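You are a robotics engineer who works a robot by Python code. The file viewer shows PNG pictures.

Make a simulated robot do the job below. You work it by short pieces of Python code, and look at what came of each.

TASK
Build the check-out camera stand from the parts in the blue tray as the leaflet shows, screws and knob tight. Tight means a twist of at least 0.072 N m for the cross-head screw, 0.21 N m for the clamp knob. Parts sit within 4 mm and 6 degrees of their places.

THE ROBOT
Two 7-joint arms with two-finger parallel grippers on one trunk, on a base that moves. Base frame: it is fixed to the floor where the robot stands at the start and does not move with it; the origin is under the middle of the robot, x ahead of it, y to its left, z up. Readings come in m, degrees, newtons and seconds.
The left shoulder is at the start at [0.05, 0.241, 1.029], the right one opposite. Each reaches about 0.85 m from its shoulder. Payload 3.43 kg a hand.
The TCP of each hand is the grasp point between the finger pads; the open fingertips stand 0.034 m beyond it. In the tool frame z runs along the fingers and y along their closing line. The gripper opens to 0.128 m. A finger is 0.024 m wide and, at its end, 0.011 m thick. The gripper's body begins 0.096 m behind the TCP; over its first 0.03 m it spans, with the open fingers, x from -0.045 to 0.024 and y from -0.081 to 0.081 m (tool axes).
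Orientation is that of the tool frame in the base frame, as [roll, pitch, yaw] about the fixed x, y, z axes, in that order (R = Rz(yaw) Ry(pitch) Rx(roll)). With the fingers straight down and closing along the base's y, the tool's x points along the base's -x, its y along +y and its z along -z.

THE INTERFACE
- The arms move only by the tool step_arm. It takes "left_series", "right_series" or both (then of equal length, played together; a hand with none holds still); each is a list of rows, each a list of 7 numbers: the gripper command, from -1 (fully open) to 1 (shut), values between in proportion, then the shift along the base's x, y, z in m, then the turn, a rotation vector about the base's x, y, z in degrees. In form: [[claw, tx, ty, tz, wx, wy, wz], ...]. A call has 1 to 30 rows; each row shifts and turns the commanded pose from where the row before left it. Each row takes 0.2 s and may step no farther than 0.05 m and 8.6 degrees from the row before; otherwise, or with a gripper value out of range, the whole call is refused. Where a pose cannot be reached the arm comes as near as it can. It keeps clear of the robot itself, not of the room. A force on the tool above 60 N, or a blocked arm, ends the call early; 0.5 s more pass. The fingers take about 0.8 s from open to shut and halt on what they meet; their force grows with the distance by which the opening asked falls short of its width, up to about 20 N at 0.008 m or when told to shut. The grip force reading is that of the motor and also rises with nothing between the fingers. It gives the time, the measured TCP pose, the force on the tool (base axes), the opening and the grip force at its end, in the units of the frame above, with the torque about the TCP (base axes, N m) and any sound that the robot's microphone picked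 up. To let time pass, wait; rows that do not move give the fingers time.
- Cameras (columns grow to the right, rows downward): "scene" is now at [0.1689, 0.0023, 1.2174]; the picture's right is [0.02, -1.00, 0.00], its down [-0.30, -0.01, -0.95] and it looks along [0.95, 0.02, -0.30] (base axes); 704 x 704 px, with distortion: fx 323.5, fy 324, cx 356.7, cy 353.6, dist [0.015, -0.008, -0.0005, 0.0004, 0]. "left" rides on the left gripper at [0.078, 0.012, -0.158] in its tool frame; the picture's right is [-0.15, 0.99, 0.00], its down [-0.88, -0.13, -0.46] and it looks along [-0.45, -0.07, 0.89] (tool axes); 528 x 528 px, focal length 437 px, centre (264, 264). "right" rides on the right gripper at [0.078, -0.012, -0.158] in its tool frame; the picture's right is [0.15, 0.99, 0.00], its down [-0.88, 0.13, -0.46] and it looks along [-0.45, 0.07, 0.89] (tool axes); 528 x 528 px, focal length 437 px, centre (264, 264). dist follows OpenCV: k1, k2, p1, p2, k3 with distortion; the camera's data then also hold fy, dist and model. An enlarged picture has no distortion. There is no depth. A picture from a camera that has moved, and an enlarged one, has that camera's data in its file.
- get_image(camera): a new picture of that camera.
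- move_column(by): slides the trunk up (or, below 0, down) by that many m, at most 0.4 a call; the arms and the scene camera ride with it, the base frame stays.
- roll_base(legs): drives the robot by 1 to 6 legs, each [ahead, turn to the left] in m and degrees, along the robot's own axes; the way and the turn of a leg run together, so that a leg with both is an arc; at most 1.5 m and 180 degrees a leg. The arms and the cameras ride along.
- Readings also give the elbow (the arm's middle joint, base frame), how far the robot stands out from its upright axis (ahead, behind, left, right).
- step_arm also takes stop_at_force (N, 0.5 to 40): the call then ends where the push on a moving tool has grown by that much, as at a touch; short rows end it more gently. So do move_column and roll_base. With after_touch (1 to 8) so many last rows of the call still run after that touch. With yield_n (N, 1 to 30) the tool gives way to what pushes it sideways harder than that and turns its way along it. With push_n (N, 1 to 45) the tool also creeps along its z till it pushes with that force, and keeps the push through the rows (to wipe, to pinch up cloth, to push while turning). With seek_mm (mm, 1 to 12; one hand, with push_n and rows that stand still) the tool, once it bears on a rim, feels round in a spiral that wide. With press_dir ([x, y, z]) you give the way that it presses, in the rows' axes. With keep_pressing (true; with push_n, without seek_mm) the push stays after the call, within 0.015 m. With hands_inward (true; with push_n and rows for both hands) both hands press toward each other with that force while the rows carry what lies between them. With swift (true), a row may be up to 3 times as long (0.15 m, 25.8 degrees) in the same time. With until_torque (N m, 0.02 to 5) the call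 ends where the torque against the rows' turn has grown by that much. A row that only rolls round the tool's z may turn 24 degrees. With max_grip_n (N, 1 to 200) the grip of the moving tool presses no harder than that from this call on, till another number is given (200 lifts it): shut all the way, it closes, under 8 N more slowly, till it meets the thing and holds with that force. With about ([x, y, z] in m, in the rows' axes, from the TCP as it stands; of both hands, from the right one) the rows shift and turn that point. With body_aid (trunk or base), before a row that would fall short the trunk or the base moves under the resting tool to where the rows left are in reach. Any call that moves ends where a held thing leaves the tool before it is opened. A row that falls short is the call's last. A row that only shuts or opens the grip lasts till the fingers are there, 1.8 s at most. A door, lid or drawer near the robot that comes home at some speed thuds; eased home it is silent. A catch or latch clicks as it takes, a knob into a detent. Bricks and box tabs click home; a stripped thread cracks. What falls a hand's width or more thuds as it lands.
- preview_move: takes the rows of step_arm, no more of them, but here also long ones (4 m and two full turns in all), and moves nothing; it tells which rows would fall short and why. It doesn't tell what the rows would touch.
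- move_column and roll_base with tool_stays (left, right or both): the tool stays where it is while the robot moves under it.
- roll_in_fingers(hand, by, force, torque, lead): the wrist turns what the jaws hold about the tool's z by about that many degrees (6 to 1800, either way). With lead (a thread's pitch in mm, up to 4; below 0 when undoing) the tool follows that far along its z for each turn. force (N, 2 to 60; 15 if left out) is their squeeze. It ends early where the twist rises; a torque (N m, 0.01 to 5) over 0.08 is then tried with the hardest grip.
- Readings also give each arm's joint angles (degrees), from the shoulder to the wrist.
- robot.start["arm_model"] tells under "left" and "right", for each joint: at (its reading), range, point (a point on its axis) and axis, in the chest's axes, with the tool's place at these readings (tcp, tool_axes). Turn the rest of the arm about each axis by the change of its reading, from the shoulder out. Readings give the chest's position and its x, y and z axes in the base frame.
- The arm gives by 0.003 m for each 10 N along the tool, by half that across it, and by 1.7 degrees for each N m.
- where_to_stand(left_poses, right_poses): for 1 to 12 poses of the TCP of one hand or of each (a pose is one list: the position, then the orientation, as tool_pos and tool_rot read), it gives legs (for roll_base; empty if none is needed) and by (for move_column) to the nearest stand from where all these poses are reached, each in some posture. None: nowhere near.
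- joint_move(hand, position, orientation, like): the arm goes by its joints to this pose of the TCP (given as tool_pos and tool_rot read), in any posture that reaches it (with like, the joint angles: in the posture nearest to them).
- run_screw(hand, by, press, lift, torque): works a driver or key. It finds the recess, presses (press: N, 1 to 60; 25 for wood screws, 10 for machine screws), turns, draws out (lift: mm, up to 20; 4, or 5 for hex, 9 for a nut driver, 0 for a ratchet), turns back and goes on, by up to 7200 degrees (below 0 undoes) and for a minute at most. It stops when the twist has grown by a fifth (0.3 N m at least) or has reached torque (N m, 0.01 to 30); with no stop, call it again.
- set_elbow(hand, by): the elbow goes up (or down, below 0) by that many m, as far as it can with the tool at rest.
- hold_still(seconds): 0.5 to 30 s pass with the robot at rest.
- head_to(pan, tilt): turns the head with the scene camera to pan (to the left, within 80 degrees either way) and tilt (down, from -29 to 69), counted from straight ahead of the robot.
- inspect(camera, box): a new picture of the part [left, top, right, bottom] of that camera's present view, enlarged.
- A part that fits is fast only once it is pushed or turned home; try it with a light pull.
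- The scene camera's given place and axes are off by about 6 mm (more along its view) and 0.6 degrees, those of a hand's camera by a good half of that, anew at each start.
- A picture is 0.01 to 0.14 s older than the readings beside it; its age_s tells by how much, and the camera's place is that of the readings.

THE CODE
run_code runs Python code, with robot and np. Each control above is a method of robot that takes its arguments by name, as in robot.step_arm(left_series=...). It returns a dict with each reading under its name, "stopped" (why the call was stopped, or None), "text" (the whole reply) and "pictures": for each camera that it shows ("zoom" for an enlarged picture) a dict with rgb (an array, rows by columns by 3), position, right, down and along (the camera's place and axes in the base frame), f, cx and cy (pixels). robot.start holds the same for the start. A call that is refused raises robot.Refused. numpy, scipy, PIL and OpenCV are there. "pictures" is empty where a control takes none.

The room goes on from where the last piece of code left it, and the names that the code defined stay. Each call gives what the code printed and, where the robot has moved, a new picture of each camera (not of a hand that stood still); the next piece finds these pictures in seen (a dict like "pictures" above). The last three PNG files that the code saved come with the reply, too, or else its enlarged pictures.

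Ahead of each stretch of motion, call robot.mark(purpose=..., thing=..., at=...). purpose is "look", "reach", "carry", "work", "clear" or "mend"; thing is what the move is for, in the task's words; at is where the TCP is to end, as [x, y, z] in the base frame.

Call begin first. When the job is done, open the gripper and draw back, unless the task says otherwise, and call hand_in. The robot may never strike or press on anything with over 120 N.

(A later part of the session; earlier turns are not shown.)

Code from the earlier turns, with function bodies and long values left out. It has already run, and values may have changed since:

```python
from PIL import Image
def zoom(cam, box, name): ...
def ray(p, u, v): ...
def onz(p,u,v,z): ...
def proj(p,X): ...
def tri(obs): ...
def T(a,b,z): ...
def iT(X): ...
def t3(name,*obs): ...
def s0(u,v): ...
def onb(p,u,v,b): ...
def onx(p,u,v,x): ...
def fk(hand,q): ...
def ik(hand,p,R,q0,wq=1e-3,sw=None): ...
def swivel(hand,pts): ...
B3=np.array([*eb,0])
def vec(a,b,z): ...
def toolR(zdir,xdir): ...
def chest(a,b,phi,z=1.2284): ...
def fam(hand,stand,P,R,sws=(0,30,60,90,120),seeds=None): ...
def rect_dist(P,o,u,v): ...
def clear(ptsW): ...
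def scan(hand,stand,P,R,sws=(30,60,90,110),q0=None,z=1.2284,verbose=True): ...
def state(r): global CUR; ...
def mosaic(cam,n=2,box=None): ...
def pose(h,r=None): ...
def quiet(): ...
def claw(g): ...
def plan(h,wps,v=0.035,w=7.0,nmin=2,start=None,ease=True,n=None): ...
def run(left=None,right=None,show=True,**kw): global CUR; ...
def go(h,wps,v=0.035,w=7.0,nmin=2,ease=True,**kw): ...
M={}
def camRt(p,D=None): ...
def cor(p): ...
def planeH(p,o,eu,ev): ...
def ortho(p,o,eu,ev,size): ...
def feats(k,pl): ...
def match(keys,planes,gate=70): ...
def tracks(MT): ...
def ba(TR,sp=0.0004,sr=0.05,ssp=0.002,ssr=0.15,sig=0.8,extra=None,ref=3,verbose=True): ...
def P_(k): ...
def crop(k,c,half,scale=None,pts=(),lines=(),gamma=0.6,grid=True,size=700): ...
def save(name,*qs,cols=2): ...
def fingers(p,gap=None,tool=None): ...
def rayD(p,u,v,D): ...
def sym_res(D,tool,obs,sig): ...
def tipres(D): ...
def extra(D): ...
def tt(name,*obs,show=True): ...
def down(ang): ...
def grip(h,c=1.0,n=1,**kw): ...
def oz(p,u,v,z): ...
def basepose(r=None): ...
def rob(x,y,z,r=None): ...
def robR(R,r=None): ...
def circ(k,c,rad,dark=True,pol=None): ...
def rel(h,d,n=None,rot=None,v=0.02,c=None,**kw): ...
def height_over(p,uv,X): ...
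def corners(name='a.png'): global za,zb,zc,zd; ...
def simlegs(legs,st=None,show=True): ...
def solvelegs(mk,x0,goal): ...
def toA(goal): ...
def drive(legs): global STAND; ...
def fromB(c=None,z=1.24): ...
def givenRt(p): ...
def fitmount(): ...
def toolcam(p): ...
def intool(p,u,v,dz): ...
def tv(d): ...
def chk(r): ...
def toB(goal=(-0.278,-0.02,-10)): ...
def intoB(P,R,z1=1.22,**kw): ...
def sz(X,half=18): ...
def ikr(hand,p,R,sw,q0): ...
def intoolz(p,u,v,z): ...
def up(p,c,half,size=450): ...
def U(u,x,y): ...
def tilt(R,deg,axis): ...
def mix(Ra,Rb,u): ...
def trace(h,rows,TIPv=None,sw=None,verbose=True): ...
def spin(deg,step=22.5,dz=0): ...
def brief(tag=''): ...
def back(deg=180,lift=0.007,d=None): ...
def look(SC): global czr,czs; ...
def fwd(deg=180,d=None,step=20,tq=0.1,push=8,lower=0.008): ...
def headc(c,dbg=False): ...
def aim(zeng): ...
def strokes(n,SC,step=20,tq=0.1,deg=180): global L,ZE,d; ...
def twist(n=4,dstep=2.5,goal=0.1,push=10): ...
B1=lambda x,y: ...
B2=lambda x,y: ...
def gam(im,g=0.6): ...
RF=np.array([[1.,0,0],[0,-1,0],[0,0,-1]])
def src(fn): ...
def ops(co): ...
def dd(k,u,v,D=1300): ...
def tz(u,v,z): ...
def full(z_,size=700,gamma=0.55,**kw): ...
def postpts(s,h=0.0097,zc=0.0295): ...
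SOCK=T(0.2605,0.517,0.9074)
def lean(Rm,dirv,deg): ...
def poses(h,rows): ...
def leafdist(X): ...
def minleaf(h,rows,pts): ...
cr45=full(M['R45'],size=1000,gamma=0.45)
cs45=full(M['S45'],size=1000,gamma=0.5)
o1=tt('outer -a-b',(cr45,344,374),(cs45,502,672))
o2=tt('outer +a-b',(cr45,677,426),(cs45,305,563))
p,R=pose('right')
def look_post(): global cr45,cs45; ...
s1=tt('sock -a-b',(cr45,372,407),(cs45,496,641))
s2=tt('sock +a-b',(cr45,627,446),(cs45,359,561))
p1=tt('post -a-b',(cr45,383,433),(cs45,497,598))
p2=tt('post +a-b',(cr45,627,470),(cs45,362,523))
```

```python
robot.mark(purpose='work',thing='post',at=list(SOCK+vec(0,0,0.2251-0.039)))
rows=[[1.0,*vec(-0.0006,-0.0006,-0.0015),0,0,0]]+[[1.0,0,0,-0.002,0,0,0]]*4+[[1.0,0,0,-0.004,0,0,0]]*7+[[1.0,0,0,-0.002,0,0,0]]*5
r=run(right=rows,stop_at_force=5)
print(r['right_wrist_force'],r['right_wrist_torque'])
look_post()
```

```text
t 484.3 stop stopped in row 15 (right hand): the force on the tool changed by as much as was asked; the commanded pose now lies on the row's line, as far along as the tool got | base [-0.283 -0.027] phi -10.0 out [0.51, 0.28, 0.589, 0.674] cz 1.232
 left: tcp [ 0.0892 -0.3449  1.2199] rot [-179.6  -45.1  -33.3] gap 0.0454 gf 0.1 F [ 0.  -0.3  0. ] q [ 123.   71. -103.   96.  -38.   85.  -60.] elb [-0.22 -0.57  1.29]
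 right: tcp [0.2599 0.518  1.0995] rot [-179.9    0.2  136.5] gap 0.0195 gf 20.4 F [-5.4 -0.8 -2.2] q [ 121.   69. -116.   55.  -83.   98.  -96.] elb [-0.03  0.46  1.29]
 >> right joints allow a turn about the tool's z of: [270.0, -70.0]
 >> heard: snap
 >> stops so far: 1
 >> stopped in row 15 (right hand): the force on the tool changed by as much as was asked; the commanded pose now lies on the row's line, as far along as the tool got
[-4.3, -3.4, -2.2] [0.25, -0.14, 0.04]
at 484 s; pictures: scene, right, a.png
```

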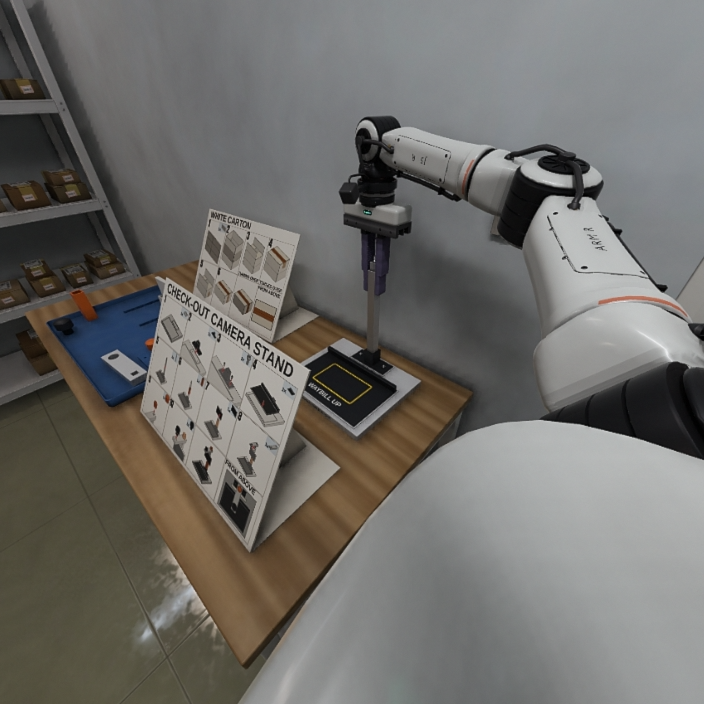

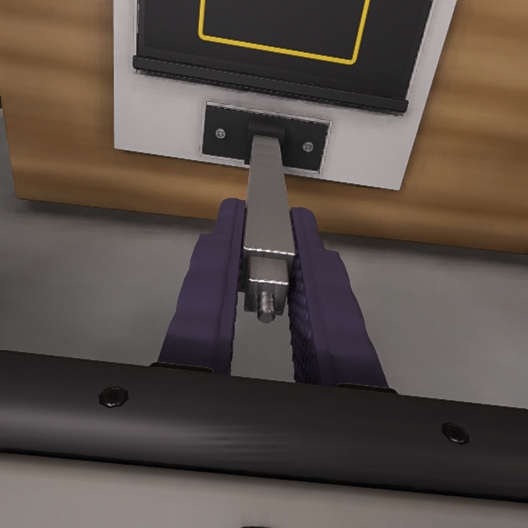

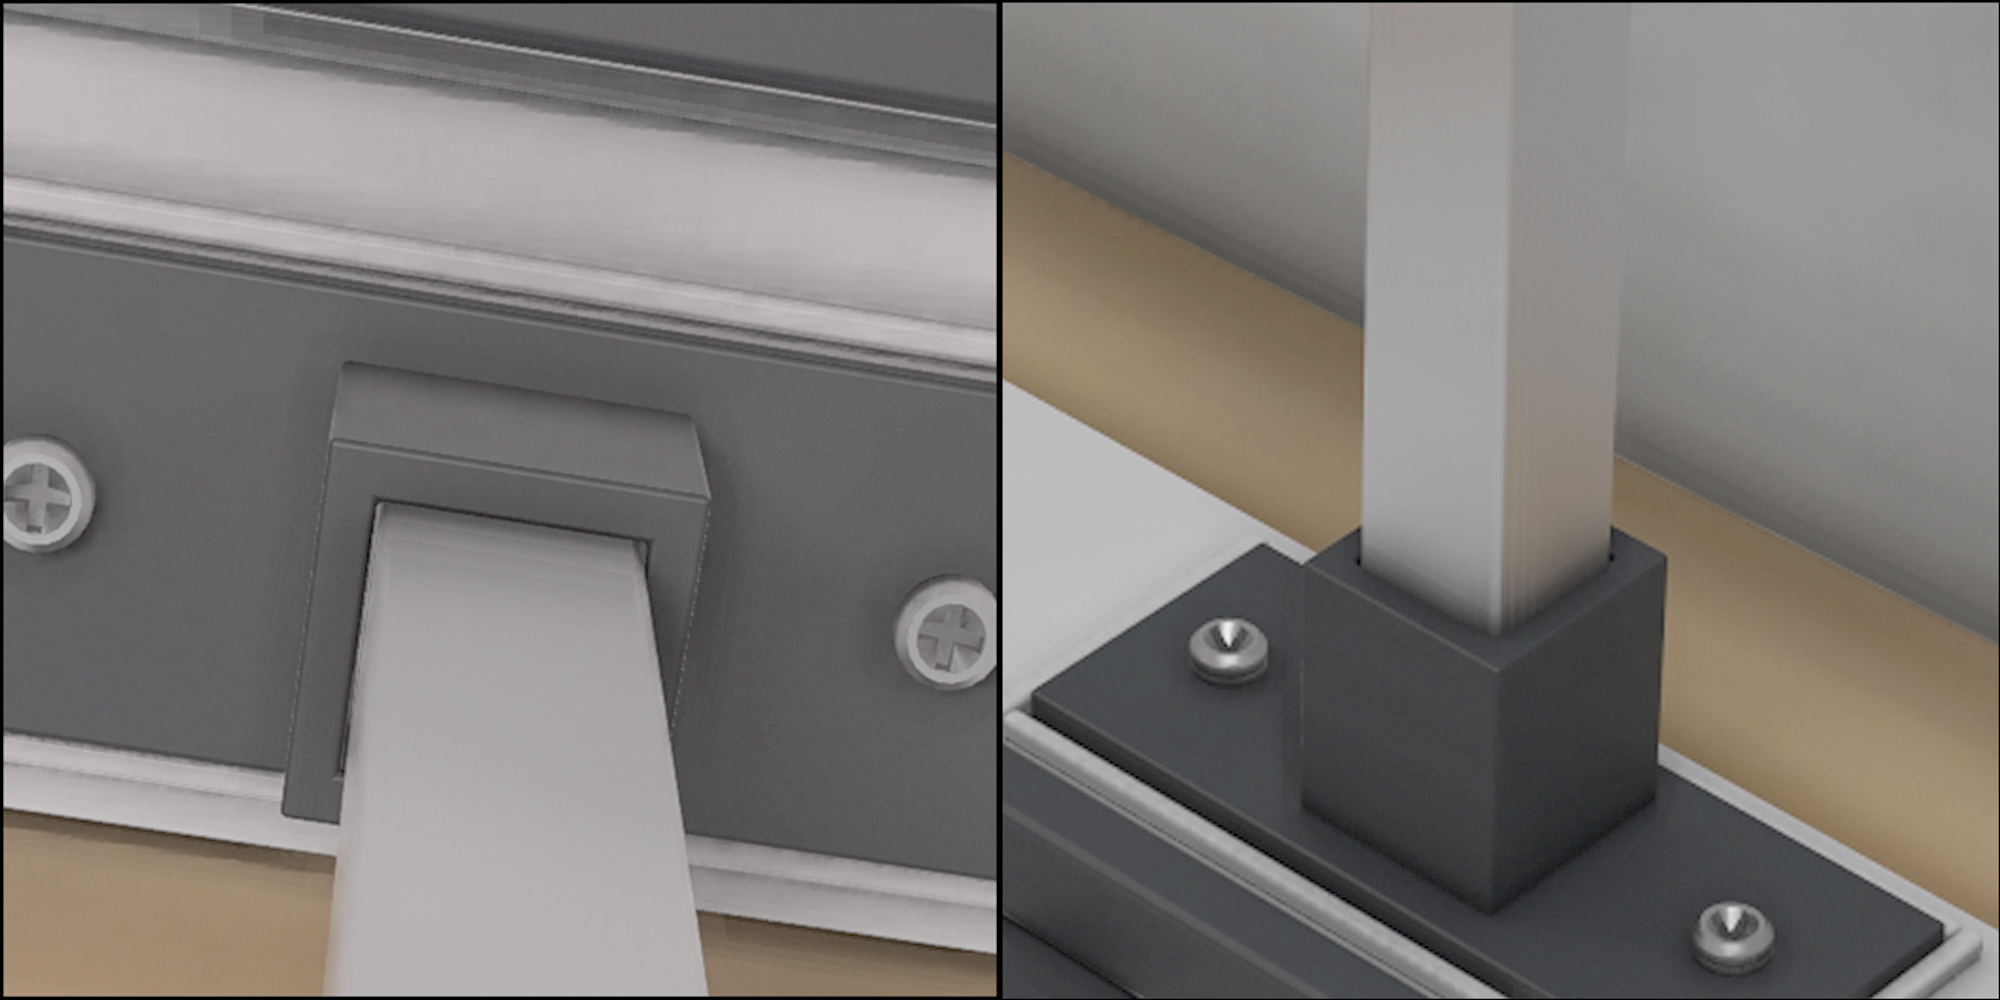

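```python
robot.mark(purpose='work',thing='post',at=list(pose('right')[0]))
still=[[1.0,0,0,0,0,0,0]]*2
r=run(right=[[1.0,*vec(-0.0007,0,-0.0025),0,0,0],[1.0,0,0,-0.0025,0,0,0]]+still,show=False)
print('press',np.round(iT(np.array(r['right_tool_pos'])),4),r['right_mean force'],[ (k_,r[k_]) for k_ in r if 'heard' in k_])
r=run(right=[[1.0,0,0,0.004,0,0,0],[1.0,0,0,0.0035,0,0,0]]+still,show=False)
print('pull',np.round(iT(np.array(r['right_tool_pos'])),4),r['right_mean force'],[ (k_,r[k_]) for k_ in r if 'heard' in k_])
look_post()
```

```text
press [0.2599 0.5179 1.0995] [-2.38, -2.82, 1.76] []
pull [0.2598 0.5191 1.1039] [-0.35, -0.77, -2.32] [('heard', 'pop')]
at 486 s; pictures: scene, right, a.png
```

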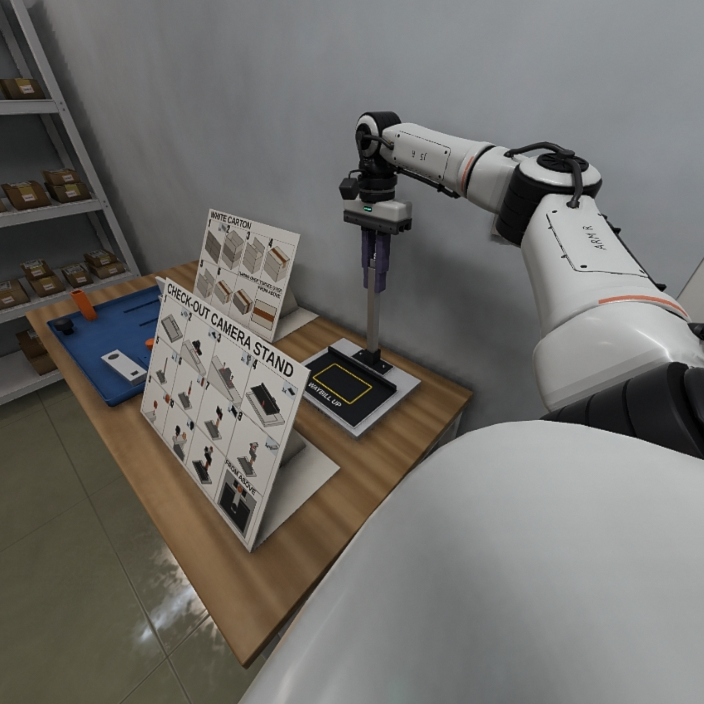

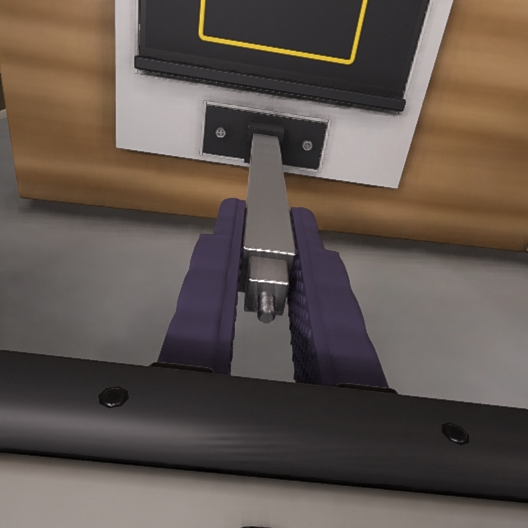

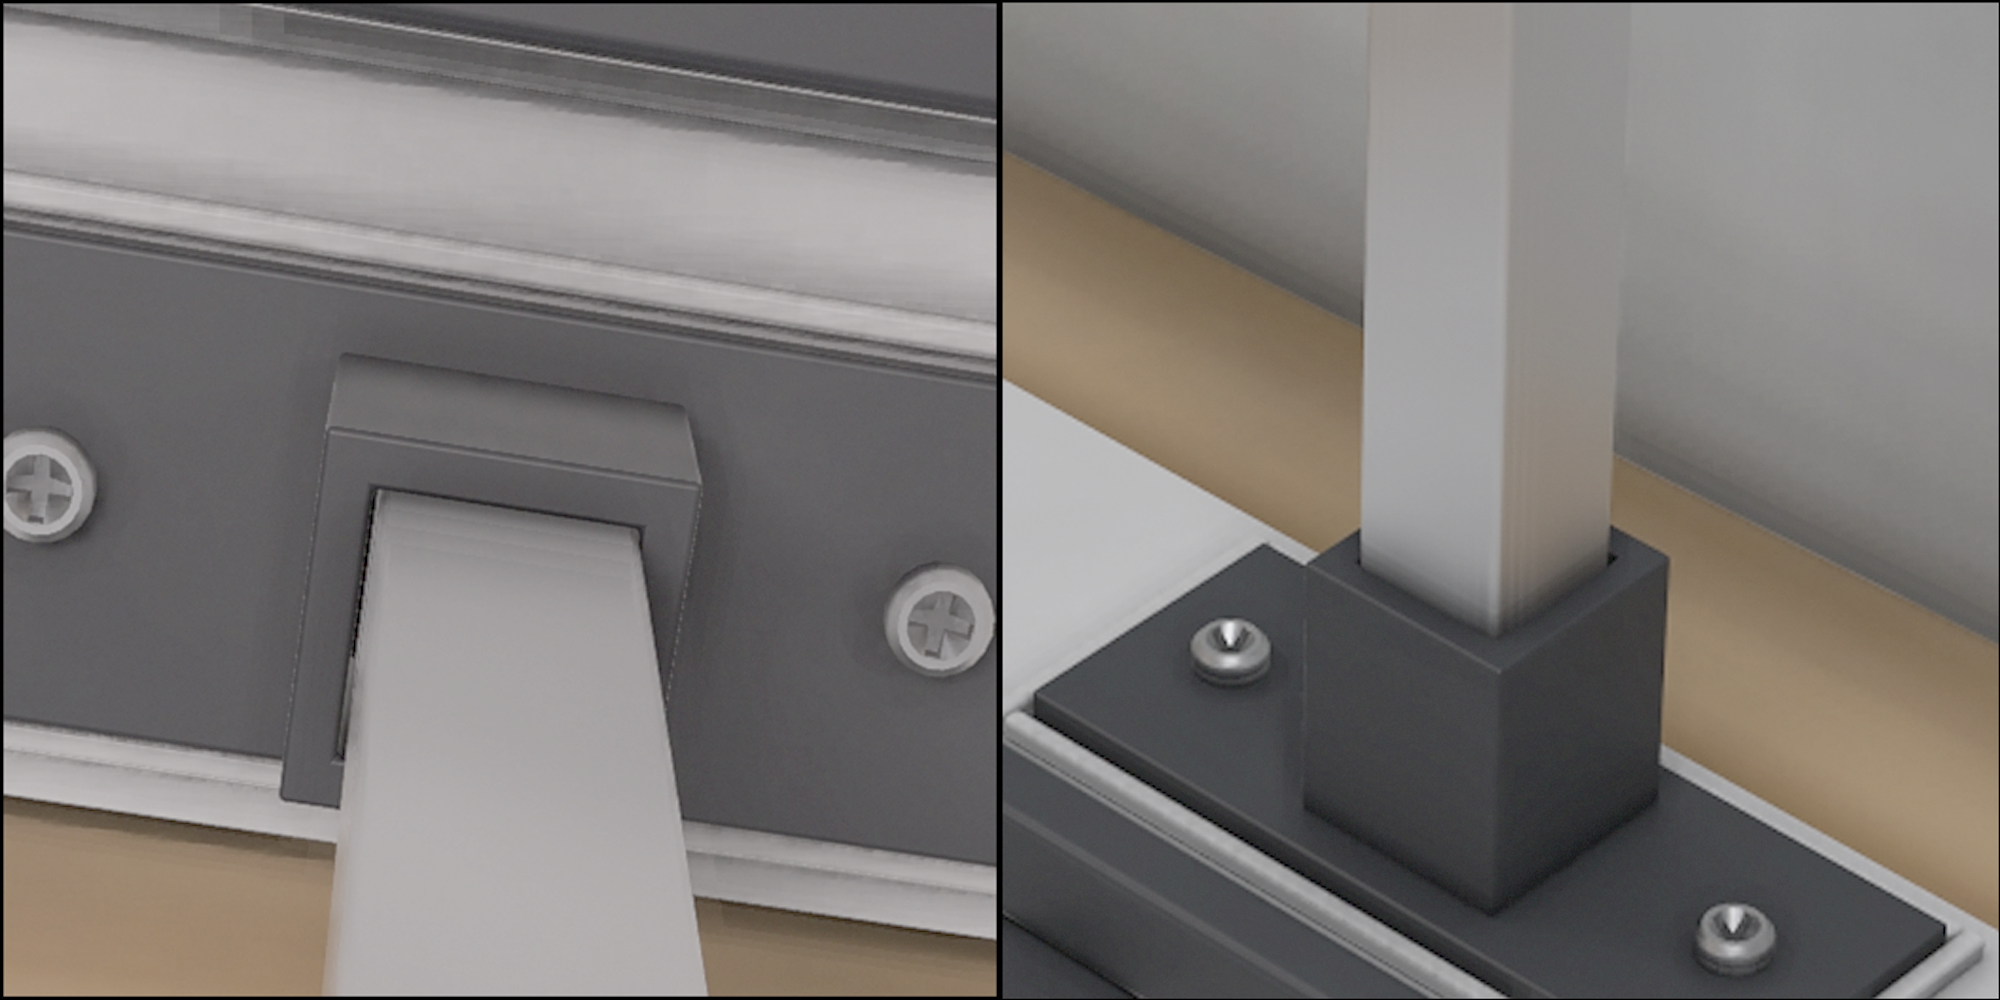

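```python
robot.mark(purpose='work',thing='post',at=list(pose('right')[0]+vec(0,0,-0.005)))
def rep(tag,r):
    print(tag,np.round(iT(np.array(r['right_tool_pos'])),4),'F',np.round(tv(np.array(r.get('right_mean force',r['right_wrist_force']))),1),'Fnow',np.round(tv(np.array(r['right_wrist_force'])),1),'Tq',r['right_wrist_torque'],'gap',r['right_finger_gap'],[ (k_,r[k_]) for k_ in r if 'heard' in k_],r['stopped'])
rows=[[1.0,*vec(-0.0004,-0.0004,0.007),0,0,0],[1.0,0,0,0.007,0,0,0],[1.0,0,0,0,0,0,0],[1.0,0,0,-0.007,0,0,0],[1.0,0,0,-0.006,0,0,0],[1.0,0,0,-0.003,0,0,0]]
r=run(right=rows,show=False); rep('near',r)
r=run(right=[[1.0,0,0,0,0,0,0]]*4,push_n=15,show=False); rep('press',r)
print(r['text'][:1500])
```

```text
near [0.2606 0.5165 1.1032] F [ 0.4 -0.2 -1.1] Fnow [ 0.4 -0.2 -1.1] Tq [-0.2, 0.01, 0.01] gap 0.0195 [] None
press [0.2578 0.5174 1.099 ] F [-0.8  3.6  9.5] Fnow [-1.7  4.6 13.9] Tq [-0.13, 0.16, 0.0] gap 0.0195 [('heard', 'snap')] None
t: 488.9
left_tool_pos: [0.3599, 0.3637, 1.2201]
left_tool_rot: [-179.6, -45.2, -33.4]
left_wrist_force: [-0.6, -0.3, -0.5]
left_mean force: [-0.01, 0.09, -0.13]
left_wrist_torque: [0.02, 0.0, -0.03]
left_finger_gap: 0.0454
left_grasp_force: 0.0
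left_joint angles: [122.9, 70.7, -102.7, 96.2, -37.6, 84.5, -59.5]
left_elbow: [-0.0164, 0.2931, 1.294]
right_tool_pos: [1.1062, -0.1003, 1.099]
right_tool_rot: [179.9, 0.2, 136.4]
right_wrist_force: [2.2, -4.4, 13.9]
right_mean force: [2.11, -3.06, 9.46]
right_wrist_torque: [-0.13, 0.16, 0.0]
right_finger_gap: 0.0195
right_grasp_force: 20.3
right_joint angles: [119.9, 69.6, -115.1, 55.3, -83.8, 98.3, -95.7]
right_elbow: [0.8687, -0.2756, 1.2897]
right joints allow a turn about the tool's z of: [260.0, -70.0]
trunk travel left (down, up): [-0.404, -0.003]
robot x, y, heading: [0.3388, -0.1245, 57.0]
stands out: [0.509, 0.28, 0.59, 0.673]
chest position: [0.3398, -0.127, 1.2326]
chest axes: [[0.548, 0.8365, 0.0013], [-0.8364, 0.548, -0.0009], [-0.0014, -0.0006, 1.0]]
head pan, tilt: [-58.0, 37.9]
heard: snap
stops so far: 1
at 489 s; pictures: scene, right
```

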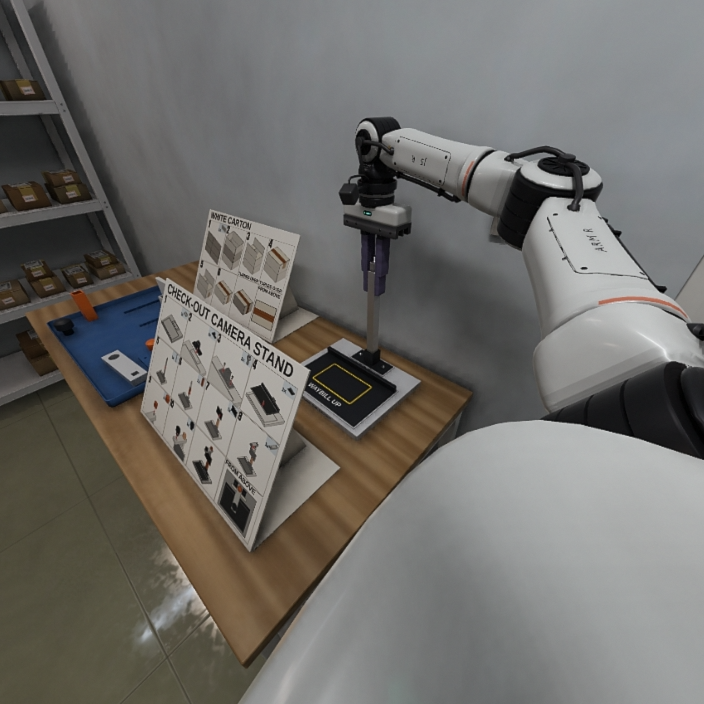

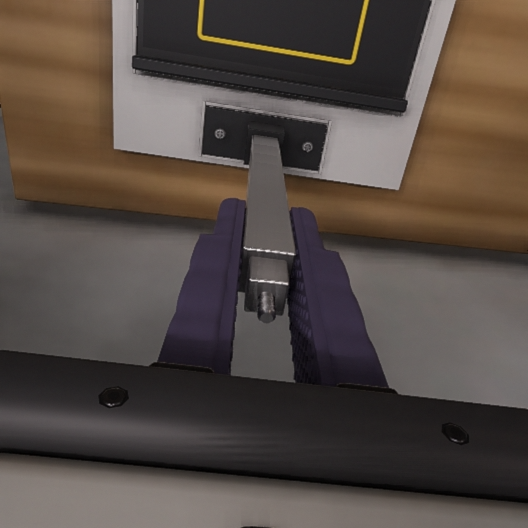

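```python
r=run(right=[[1.0,*vec(0,0.0003,0.003),0,0,0],[1.0,*vec(0,0.0003,0.003),0,0,0]]+still,show=False); rep('ease',r)
```

```text
ease [0.258  0.5176 1.099 ] F [-2.1  1.3  3.2] Fnow [-2.   1.8  2.5] Tq [-0.13, -0.04, -0.01] gap 0.0195 [] None
at 490 s; pictures: scene, left
```

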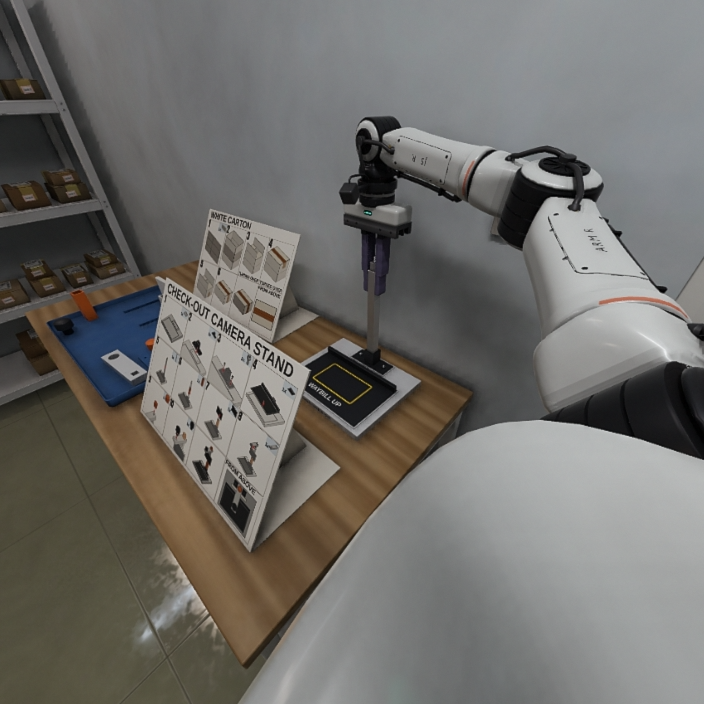

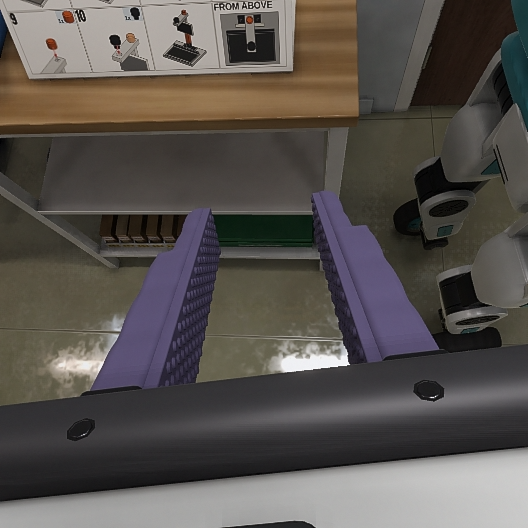

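```python
r=run(right=[[1.0,*vec(-0.0003,0,0.002),0,0,0],[1.0,*vec(0,0,0.0015),0,0,0]]+still,show=False); rep('pull',r)
```

```text
pull [0.2581 0.5178 1.099 ] F [-2.6 -0.2 -6.6] Fnow [-2.1  0.3 -6.1] Tq [-0.05, -0.04, 0.02] gap 0.0195 [] None
at 491 s; pictures: scene
```

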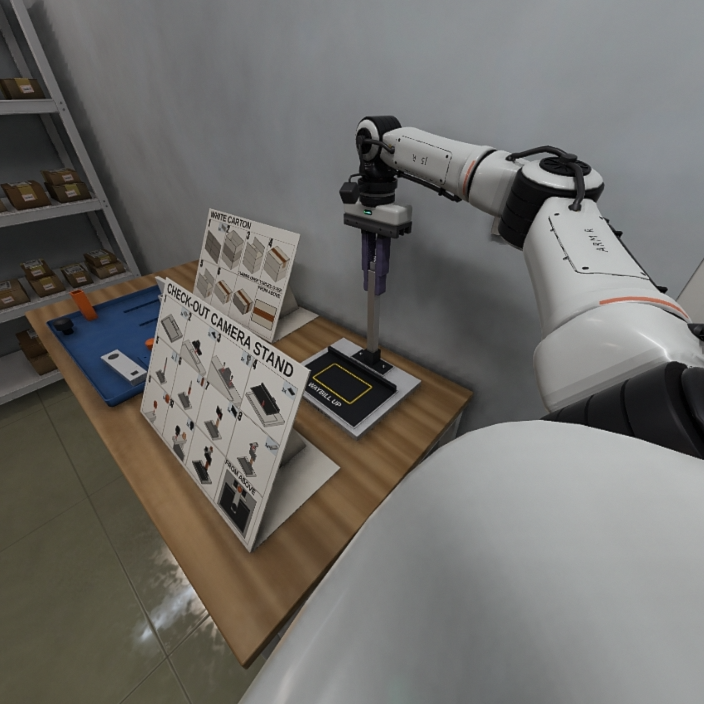

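```python
robot.mark(purpose='clear',thing='post',at=list(pose('right')[0]+vec(0,0,0.10)))
g1=claw(0.044)
r=run(right=[[1.0,*vec(-0.0003,0,-0.0025),0,0,0],[g1,0,0,0,0,0,0]],show=False); rep('open',r)
M['R46']=mosaic('right',2,[180,80,350,340])
M['S46']=sz(T(0.2605,0.517,1.11),22)
save('a.png',full(M['R46'],size=900),full(M['S46'],size=900),cols=2)
```

```text
open [0.2581 0.5177 1.0991] F [0.6 0.1 0.2] Fnow [0.6 0.1 0.2] Tq [-0.01, -0.02, 0.02] gap 0.0435 [] None
at 492 s; pictures: scene, right, a.png
```

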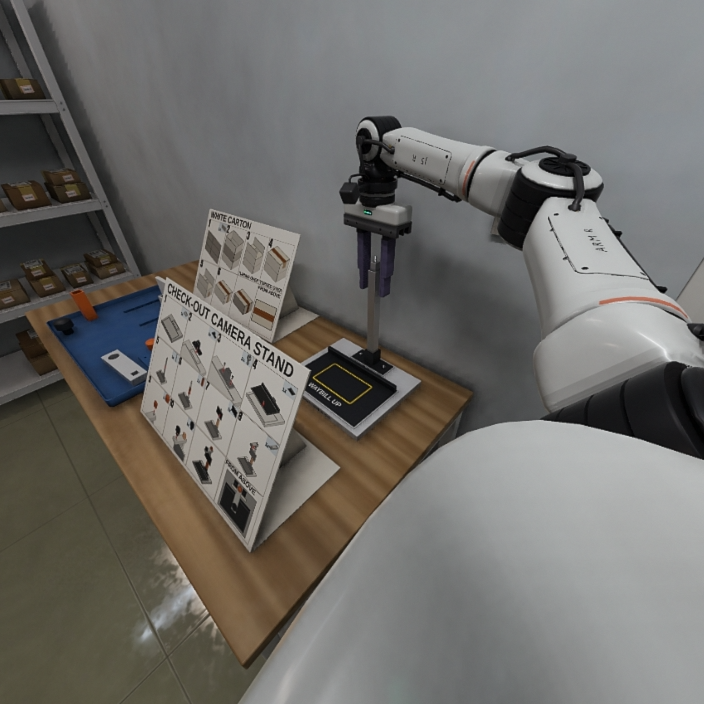

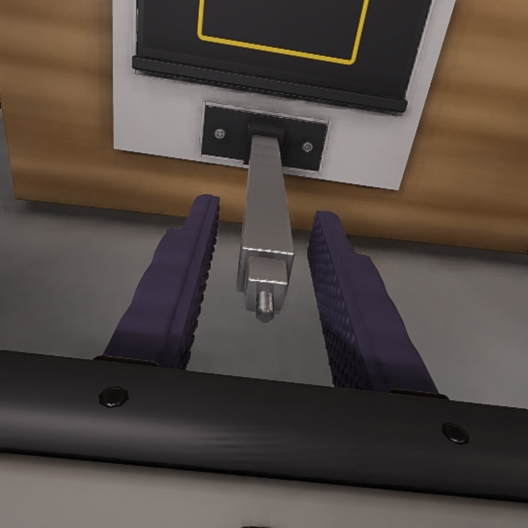

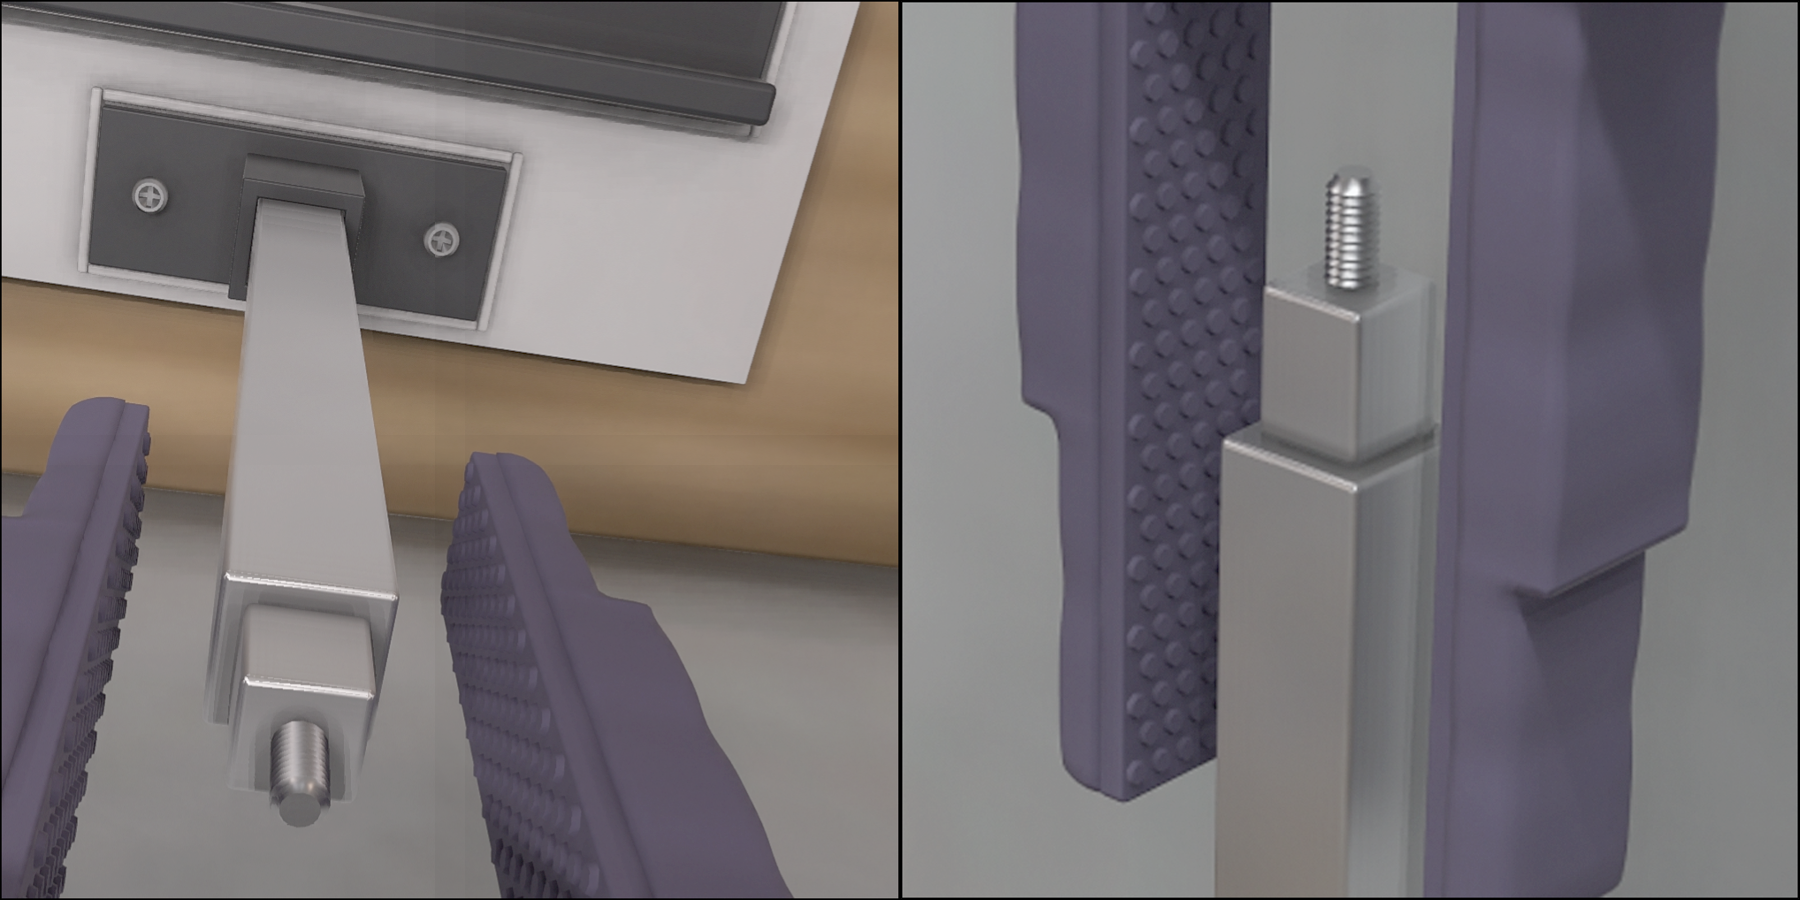

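```python
cr=full(M['R46'],size=900); cs=full(M['S46'],size=900)
SH=[tt('shoulder -a-b',(cr,226,573),(cs,456,488)),tt('shoulder +a-b',(cr,399,596),(cs,323,440))]
TN=[tt('tenon -a-b',(cr,244,680),(cs,459,319)),tt('tenon +a-b',(cr,374,694),(cs,366,286))]
STUDT=tt('stud',(cr,299,809),(cs,454,172))
am=robot.start['arm_model']['right']
print(np.round(am['point'],3),np.round(am['axis'],2),am['at'],am['tcp'])
print(ops(ik.__code__)[:1500]); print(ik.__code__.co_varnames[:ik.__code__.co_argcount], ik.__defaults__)
print(ops(clear.__code__)); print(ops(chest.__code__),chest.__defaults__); print(ops(scan.__code__))
```

```text
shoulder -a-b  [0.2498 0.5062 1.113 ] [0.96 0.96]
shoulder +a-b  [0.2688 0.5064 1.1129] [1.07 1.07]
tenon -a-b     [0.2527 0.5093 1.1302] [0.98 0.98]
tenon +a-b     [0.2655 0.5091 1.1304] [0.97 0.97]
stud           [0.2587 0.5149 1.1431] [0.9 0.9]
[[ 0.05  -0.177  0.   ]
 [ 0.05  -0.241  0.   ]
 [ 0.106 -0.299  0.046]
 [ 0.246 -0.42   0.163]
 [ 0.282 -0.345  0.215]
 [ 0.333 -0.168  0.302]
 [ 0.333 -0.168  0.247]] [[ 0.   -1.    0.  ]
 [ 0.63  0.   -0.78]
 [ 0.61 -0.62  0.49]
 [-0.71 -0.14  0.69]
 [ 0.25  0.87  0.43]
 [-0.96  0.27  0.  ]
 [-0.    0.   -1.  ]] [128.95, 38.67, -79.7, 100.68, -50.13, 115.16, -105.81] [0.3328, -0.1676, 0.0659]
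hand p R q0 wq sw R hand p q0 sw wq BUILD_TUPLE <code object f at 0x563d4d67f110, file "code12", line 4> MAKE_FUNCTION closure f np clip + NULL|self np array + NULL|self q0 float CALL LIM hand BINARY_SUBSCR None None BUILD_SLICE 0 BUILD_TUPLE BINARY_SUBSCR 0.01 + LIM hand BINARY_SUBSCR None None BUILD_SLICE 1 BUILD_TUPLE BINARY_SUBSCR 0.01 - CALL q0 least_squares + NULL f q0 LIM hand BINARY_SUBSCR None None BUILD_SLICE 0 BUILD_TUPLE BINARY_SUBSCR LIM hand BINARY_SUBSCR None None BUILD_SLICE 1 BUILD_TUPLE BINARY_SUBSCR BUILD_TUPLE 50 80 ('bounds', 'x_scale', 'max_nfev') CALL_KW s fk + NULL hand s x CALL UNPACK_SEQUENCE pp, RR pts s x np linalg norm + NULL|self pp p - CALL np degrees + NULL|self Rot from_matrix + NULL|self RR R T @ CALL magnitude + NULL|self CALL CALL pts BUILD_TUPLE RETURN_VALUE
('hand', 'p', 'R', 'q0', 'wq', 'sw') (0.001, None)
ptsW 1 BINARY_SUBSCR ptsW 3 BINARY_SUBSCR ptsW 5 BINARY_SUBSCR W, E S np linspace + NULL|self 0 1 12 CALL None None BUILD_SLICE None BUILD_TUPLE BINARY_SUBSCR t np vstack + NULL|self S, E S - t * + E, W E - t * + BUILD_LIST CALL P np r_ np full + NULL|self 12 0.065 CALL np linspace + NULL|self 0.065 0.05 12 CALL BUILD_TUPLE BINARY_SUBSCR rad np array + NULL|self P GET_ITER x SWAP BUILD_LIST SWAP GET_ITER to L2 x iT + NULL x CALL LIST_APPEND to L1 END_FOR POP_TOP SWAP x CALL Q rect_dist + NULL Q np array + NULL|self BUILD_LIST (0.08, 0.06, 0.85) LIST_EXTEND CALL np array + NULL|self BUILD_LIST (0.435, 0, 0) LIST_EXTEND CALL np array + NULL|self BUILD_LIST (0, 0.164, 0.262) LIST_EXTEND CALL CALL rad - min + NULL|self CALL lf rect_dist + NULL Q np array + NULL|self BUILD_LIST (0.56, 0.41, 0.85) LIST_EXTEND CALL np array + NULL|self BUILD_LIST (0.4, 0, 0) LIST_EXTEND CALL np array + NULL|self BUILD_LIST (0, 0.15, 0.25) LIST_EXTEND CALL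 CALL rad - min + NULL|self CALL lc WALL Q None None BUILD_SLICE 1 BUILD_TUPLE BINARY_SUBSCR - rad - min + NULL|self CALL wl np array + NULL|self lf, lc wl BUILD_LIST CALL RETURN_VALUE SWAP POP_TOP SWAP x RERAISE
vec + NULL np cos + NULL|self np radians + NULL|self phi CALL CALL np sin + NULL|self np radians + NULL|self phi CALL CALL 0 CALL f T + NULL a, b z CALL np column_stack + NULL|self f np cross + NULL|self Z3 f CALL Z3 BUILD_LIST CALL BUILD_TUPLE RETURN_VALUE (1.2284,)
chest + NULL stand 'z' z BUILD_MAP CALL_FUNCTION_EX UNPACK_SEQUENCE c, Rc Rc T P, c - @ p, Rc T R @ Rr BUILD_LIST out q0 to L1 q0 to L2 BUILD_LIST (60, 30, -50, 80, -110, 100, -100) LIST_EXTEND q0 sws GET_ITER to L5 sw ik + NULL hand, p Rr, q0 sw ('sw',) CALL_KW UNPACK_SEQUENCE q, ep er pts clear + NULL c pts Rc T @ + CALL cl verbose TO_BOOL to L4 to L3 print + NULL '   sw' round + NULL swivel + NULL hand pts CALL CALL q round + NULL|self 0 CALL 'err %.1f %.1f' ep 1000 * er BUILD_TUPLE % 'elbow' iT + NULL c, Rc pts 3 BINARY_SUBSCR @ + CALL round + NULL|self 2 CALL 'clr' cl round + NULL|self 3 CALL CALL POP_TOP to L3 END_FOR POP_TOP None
at 492 s; pictures: none, as the robot has not moved
```

```python
POST=T(0.2592,0.516,0)
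p,R=pose('right')
PCr=rob(0.40,-0.2,1.24); RCr=robR(RF)
wps=[(p+vec(0,-0.002,0.092),R,g1),(T(0.25,0.44,1.225),down(12),g1),(T(0.21,0.28,1.24),down(45),g1),(PCr,RCr,g1)]
rrows=plan('right',wps,v=0.04,w=8); print(len(rrows)); trace('right',rrows)
print(robot.preview_move(right_series=rrows)['text'][:300])
FS=(0.50,-0.315,25)
legs=toA(FS)
TH=25
Rsl=lean(down(180.6),B3,TH); print(np.round([tv(Rsl[:,i]) for i in range(3)],3))
for zt_ in (1.228,0.985):
    Pq=POST+vec(0,0,zt_)-Rsl[:,2]*0.02
    print('stand',zt_); scan('right',FS,Pq,Rsl,sws=(60,90,110,130),q0=[100,60,-110,60,-80,80,60])
Rpk=lean(down(83.9),vec(np.cos(np.radians(-6.1)),np.sin(np.radians(-6.1)),0),TH)
print('pick'); scan('right',FS,T(1.0565,0.1037,0.931)-Rpk[:,2]*0.02,Rpk,sws=(60,90,110,130),q0=[100,20,-110,60,-80,60,20])
```

```text
16
2 [0.26 0.52 1.19] [ 132.   61. -122.   44.  -81.  108. -101.] err 0 0 elb [-0.02  0.44  1.33] clr [0.203 0.397 0.048] tip 
5 [0.24 0.42 1.23] [ 141.   61. -124.   65.  -74.  111.  -64.] err 0 0 elb [-0.03  0.44  1.35] clr [0.212 0.453 0.105] tip 
8 [0.22 0.31 1.24] [ 140.   59. -116.   82.  -68.  111.  -20.] err 0 0 elb [-0.03  0.44  1.36] clr [0.212 0.515 0.111] tip 
11 [0.18 0.21 1.24] [ 132.   54. -102.   93.  -63.  111.   21.] err 0 0 elb [-0.    0.41  1.36] clr [0.203 0.561 0.135] tip 
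14 [0.15 0.11 1.24] [123.  44. -88.  98. -61. 110.  58.] err 0 0 elb [0.04 0.37 1.36] clr [0.185 0.549 0.18 ] tip 
15 [0.15 0.1  1.24] [123.  43. -87.  98. -61. 110.  62.] err 0 0 elb [0.04 0.36 1.36] clr [0.182 0.548 0.186] tip 
every row is in reach
[[-0.1, 70.0], [0.6634, -80.0], [0.2073, 0.0], [0.18, -25.0]]
  -> -0.35 0.039 -80.0 min dist 0.304
  -> 0.118 -0.354 -0.0 min dist 0.304
  -> 0.326 -0.354 -0.0 min dist 0.304
  -> 0.5 -0.315 25.0 min dist 0.301
[[-0.01   0.906  0.423]
 [-1.    -0.009 -0.004]
 [-0.     0.423 -0.906]]
stand 1.228
   sw 60 [  60.  110.  -25.   52. -109.  100.    6.] err 0.0 0.0 elbow [0.25 0.16 1.29] clr [0.129 0.436 0.155]
   sw 90 [ 45. 121. -39.  52. -82.  87.   8.] err 0.0 0.0 elbow [0.24 0.13 1.35] clr [0.185 0.443 0.155]
   sw 110 [ 35. 128. -48.  52. -64.  78.   5.] err 0.0 0.0 elbow [0.25 0.12 1.38] clr [0.213 0.443 0.155]
   sw 130 [ 24. 133. -58.  52. -44.  71.  -0.] err 0.0 0.0 elbow [0.28 0.11 1.41] clr [0.229 0.443 0.155]
stand 0.985
   sw 60 [ 125.  123.  -96.   72. -121.   82.   12.] err 0.0 0.0 elbow [0.22 0.12 1.14] clr [-0.005  0.307  0.155]
   sw 90 [ 92. 121. -92.  72. -98.  65.  18.] err 0.0 0.0 elbow [0.2  0.11 1.22] clr [0.049 0.307 0.155]
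   sw 110 [ 70. 121. -90.  72. -82.  53.  18.] err 0.0 0.0 elbow [0.21 0.12 1.28] clr [0.083 0.307 0.155]
   sw 130 [ 47. 121. -87.  72. -62.  42.  13.] err 0.0 0.0 elbow [0.23 0.13 1.33] clr [0.109 0.307 0.155]
pick
   sw 60 [  68.   22.  -58.   62. -120.   74.    0.] err 0.0 0.0 elbow [0.65 0.13 1.13] clr [0.093 0.315 0.416]
   sw 90 [ 83.  26. -91.  62. -96.  59.   6.] err 0.0 0.0 elbow [0.65 0.15 1.2 ] clr [0.108 0.334 0.396]
   sw 110 [  94.   24. -112.   62.  -79.   49.    5.] err 0.0 0.0 elbow [0.66 0.15 1.24] clr [0.139 0.363 0.402]
   sw 130 [ 103.   19. -133.   62.  -57.   39.   -1.] err 0.0 0.0 elbow [0.67 0.13 1.28] clr [0.174 0.364 0.422]
at 492 s; pictures: scene
```

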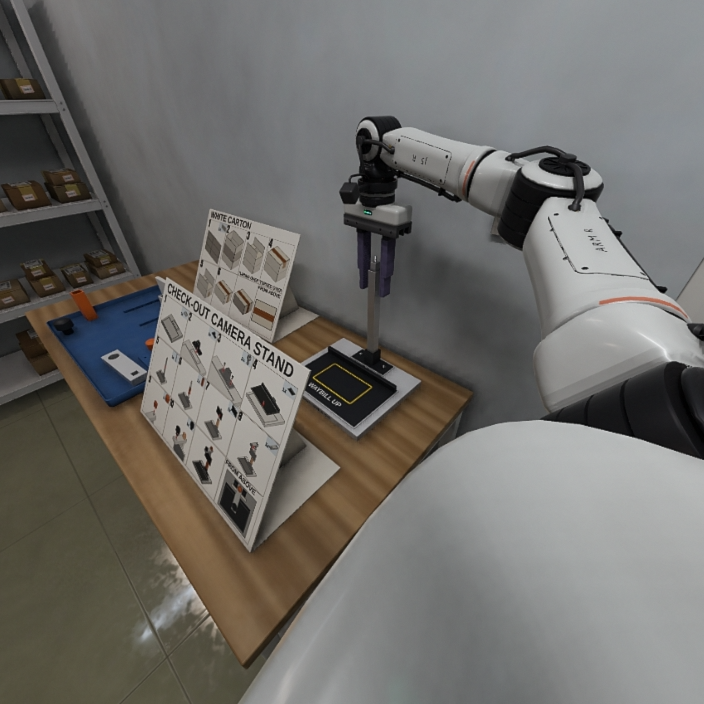

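```python
robot.mark(purpose='clear',thing='post',at=list(PCr))
r=chk(run(right=rrows)) 
M['S47']=sz(T(0.2605,0.517,1.03),60)
Image.fromarray(gam(M['S47']['rgb'])).save('a.png')
```

```text
t 495.8 stop None | base [-0.283 -0.027] phi -10.0 out [0.502, 0.28, 0.589, 0.499] cz 1.2312
 left: tcp [ 0.0898 -0.3445  1.2229] rot [-179.7  -45.2  -33.3] gap 0.0454 gf 0.0 F [ 0.9 -0.7  0.4] q [ 123.   71. -102.   96.  -38.   85.  -59.] elb [-0.22 -0.57  1.29]
 right: tcp [0.1479 0.1054 1.2397] rot [-180.     0.    56.7] gap 0.0435 gf 0.1 F [-0.1  0.5  0.8] q [ 141.   40. -112.   98.  -51.   98.   53.] elb [0.   0.36 1.42]
 >> right joints allow a turn about the tool's z of: [130.0, -230.0]
 >> stops so far: 1
at 496 s; pictures: scene, right, a.png
```

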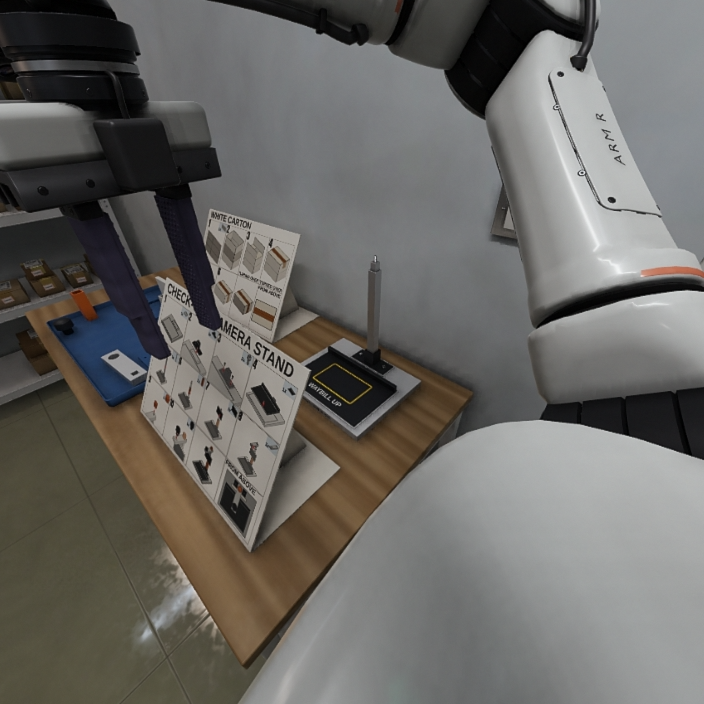

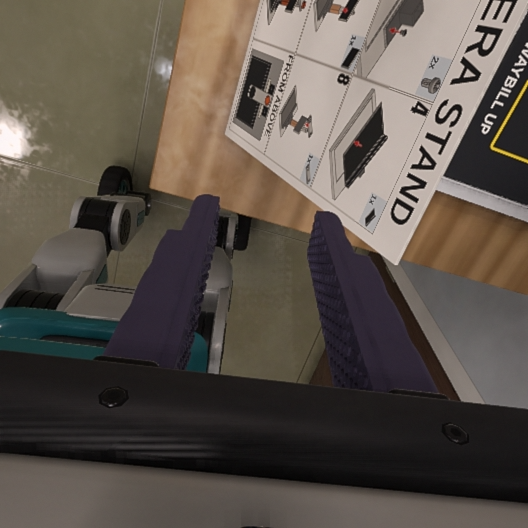

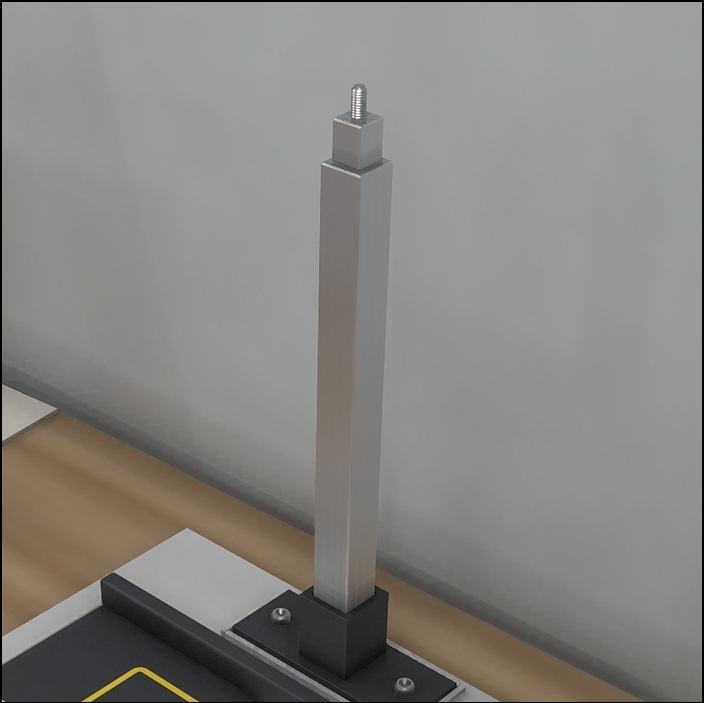

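```python
for k_ in ('zS_a','zS_b','zS_c','zL_a','zL_b','zR_a','S3','S4','R3','R4','S17'): print(k_,M[k_]['rgb'].shape)
im=M['S3']['rgb']
Image.fromarray(gam(im,0.7)).resize((1337,1011)).save('a.png')
```

```text
zS_a (704, 704, 3)
zS_b (704, 704, 3)
zS_c (704, 704, 3)
zL_a (528, 528, 3)
zL_b (528, 528, 3)
zR_a (528, 528, 3)
S3 (2023, 2674, 3)
S4 (2023, 2674, 3)
R3 (1467, 1467, 3)
R4 (1467, 1467, 3)
S17 (2003, 2640, 3)
at 496 s; pictures: a.png
```

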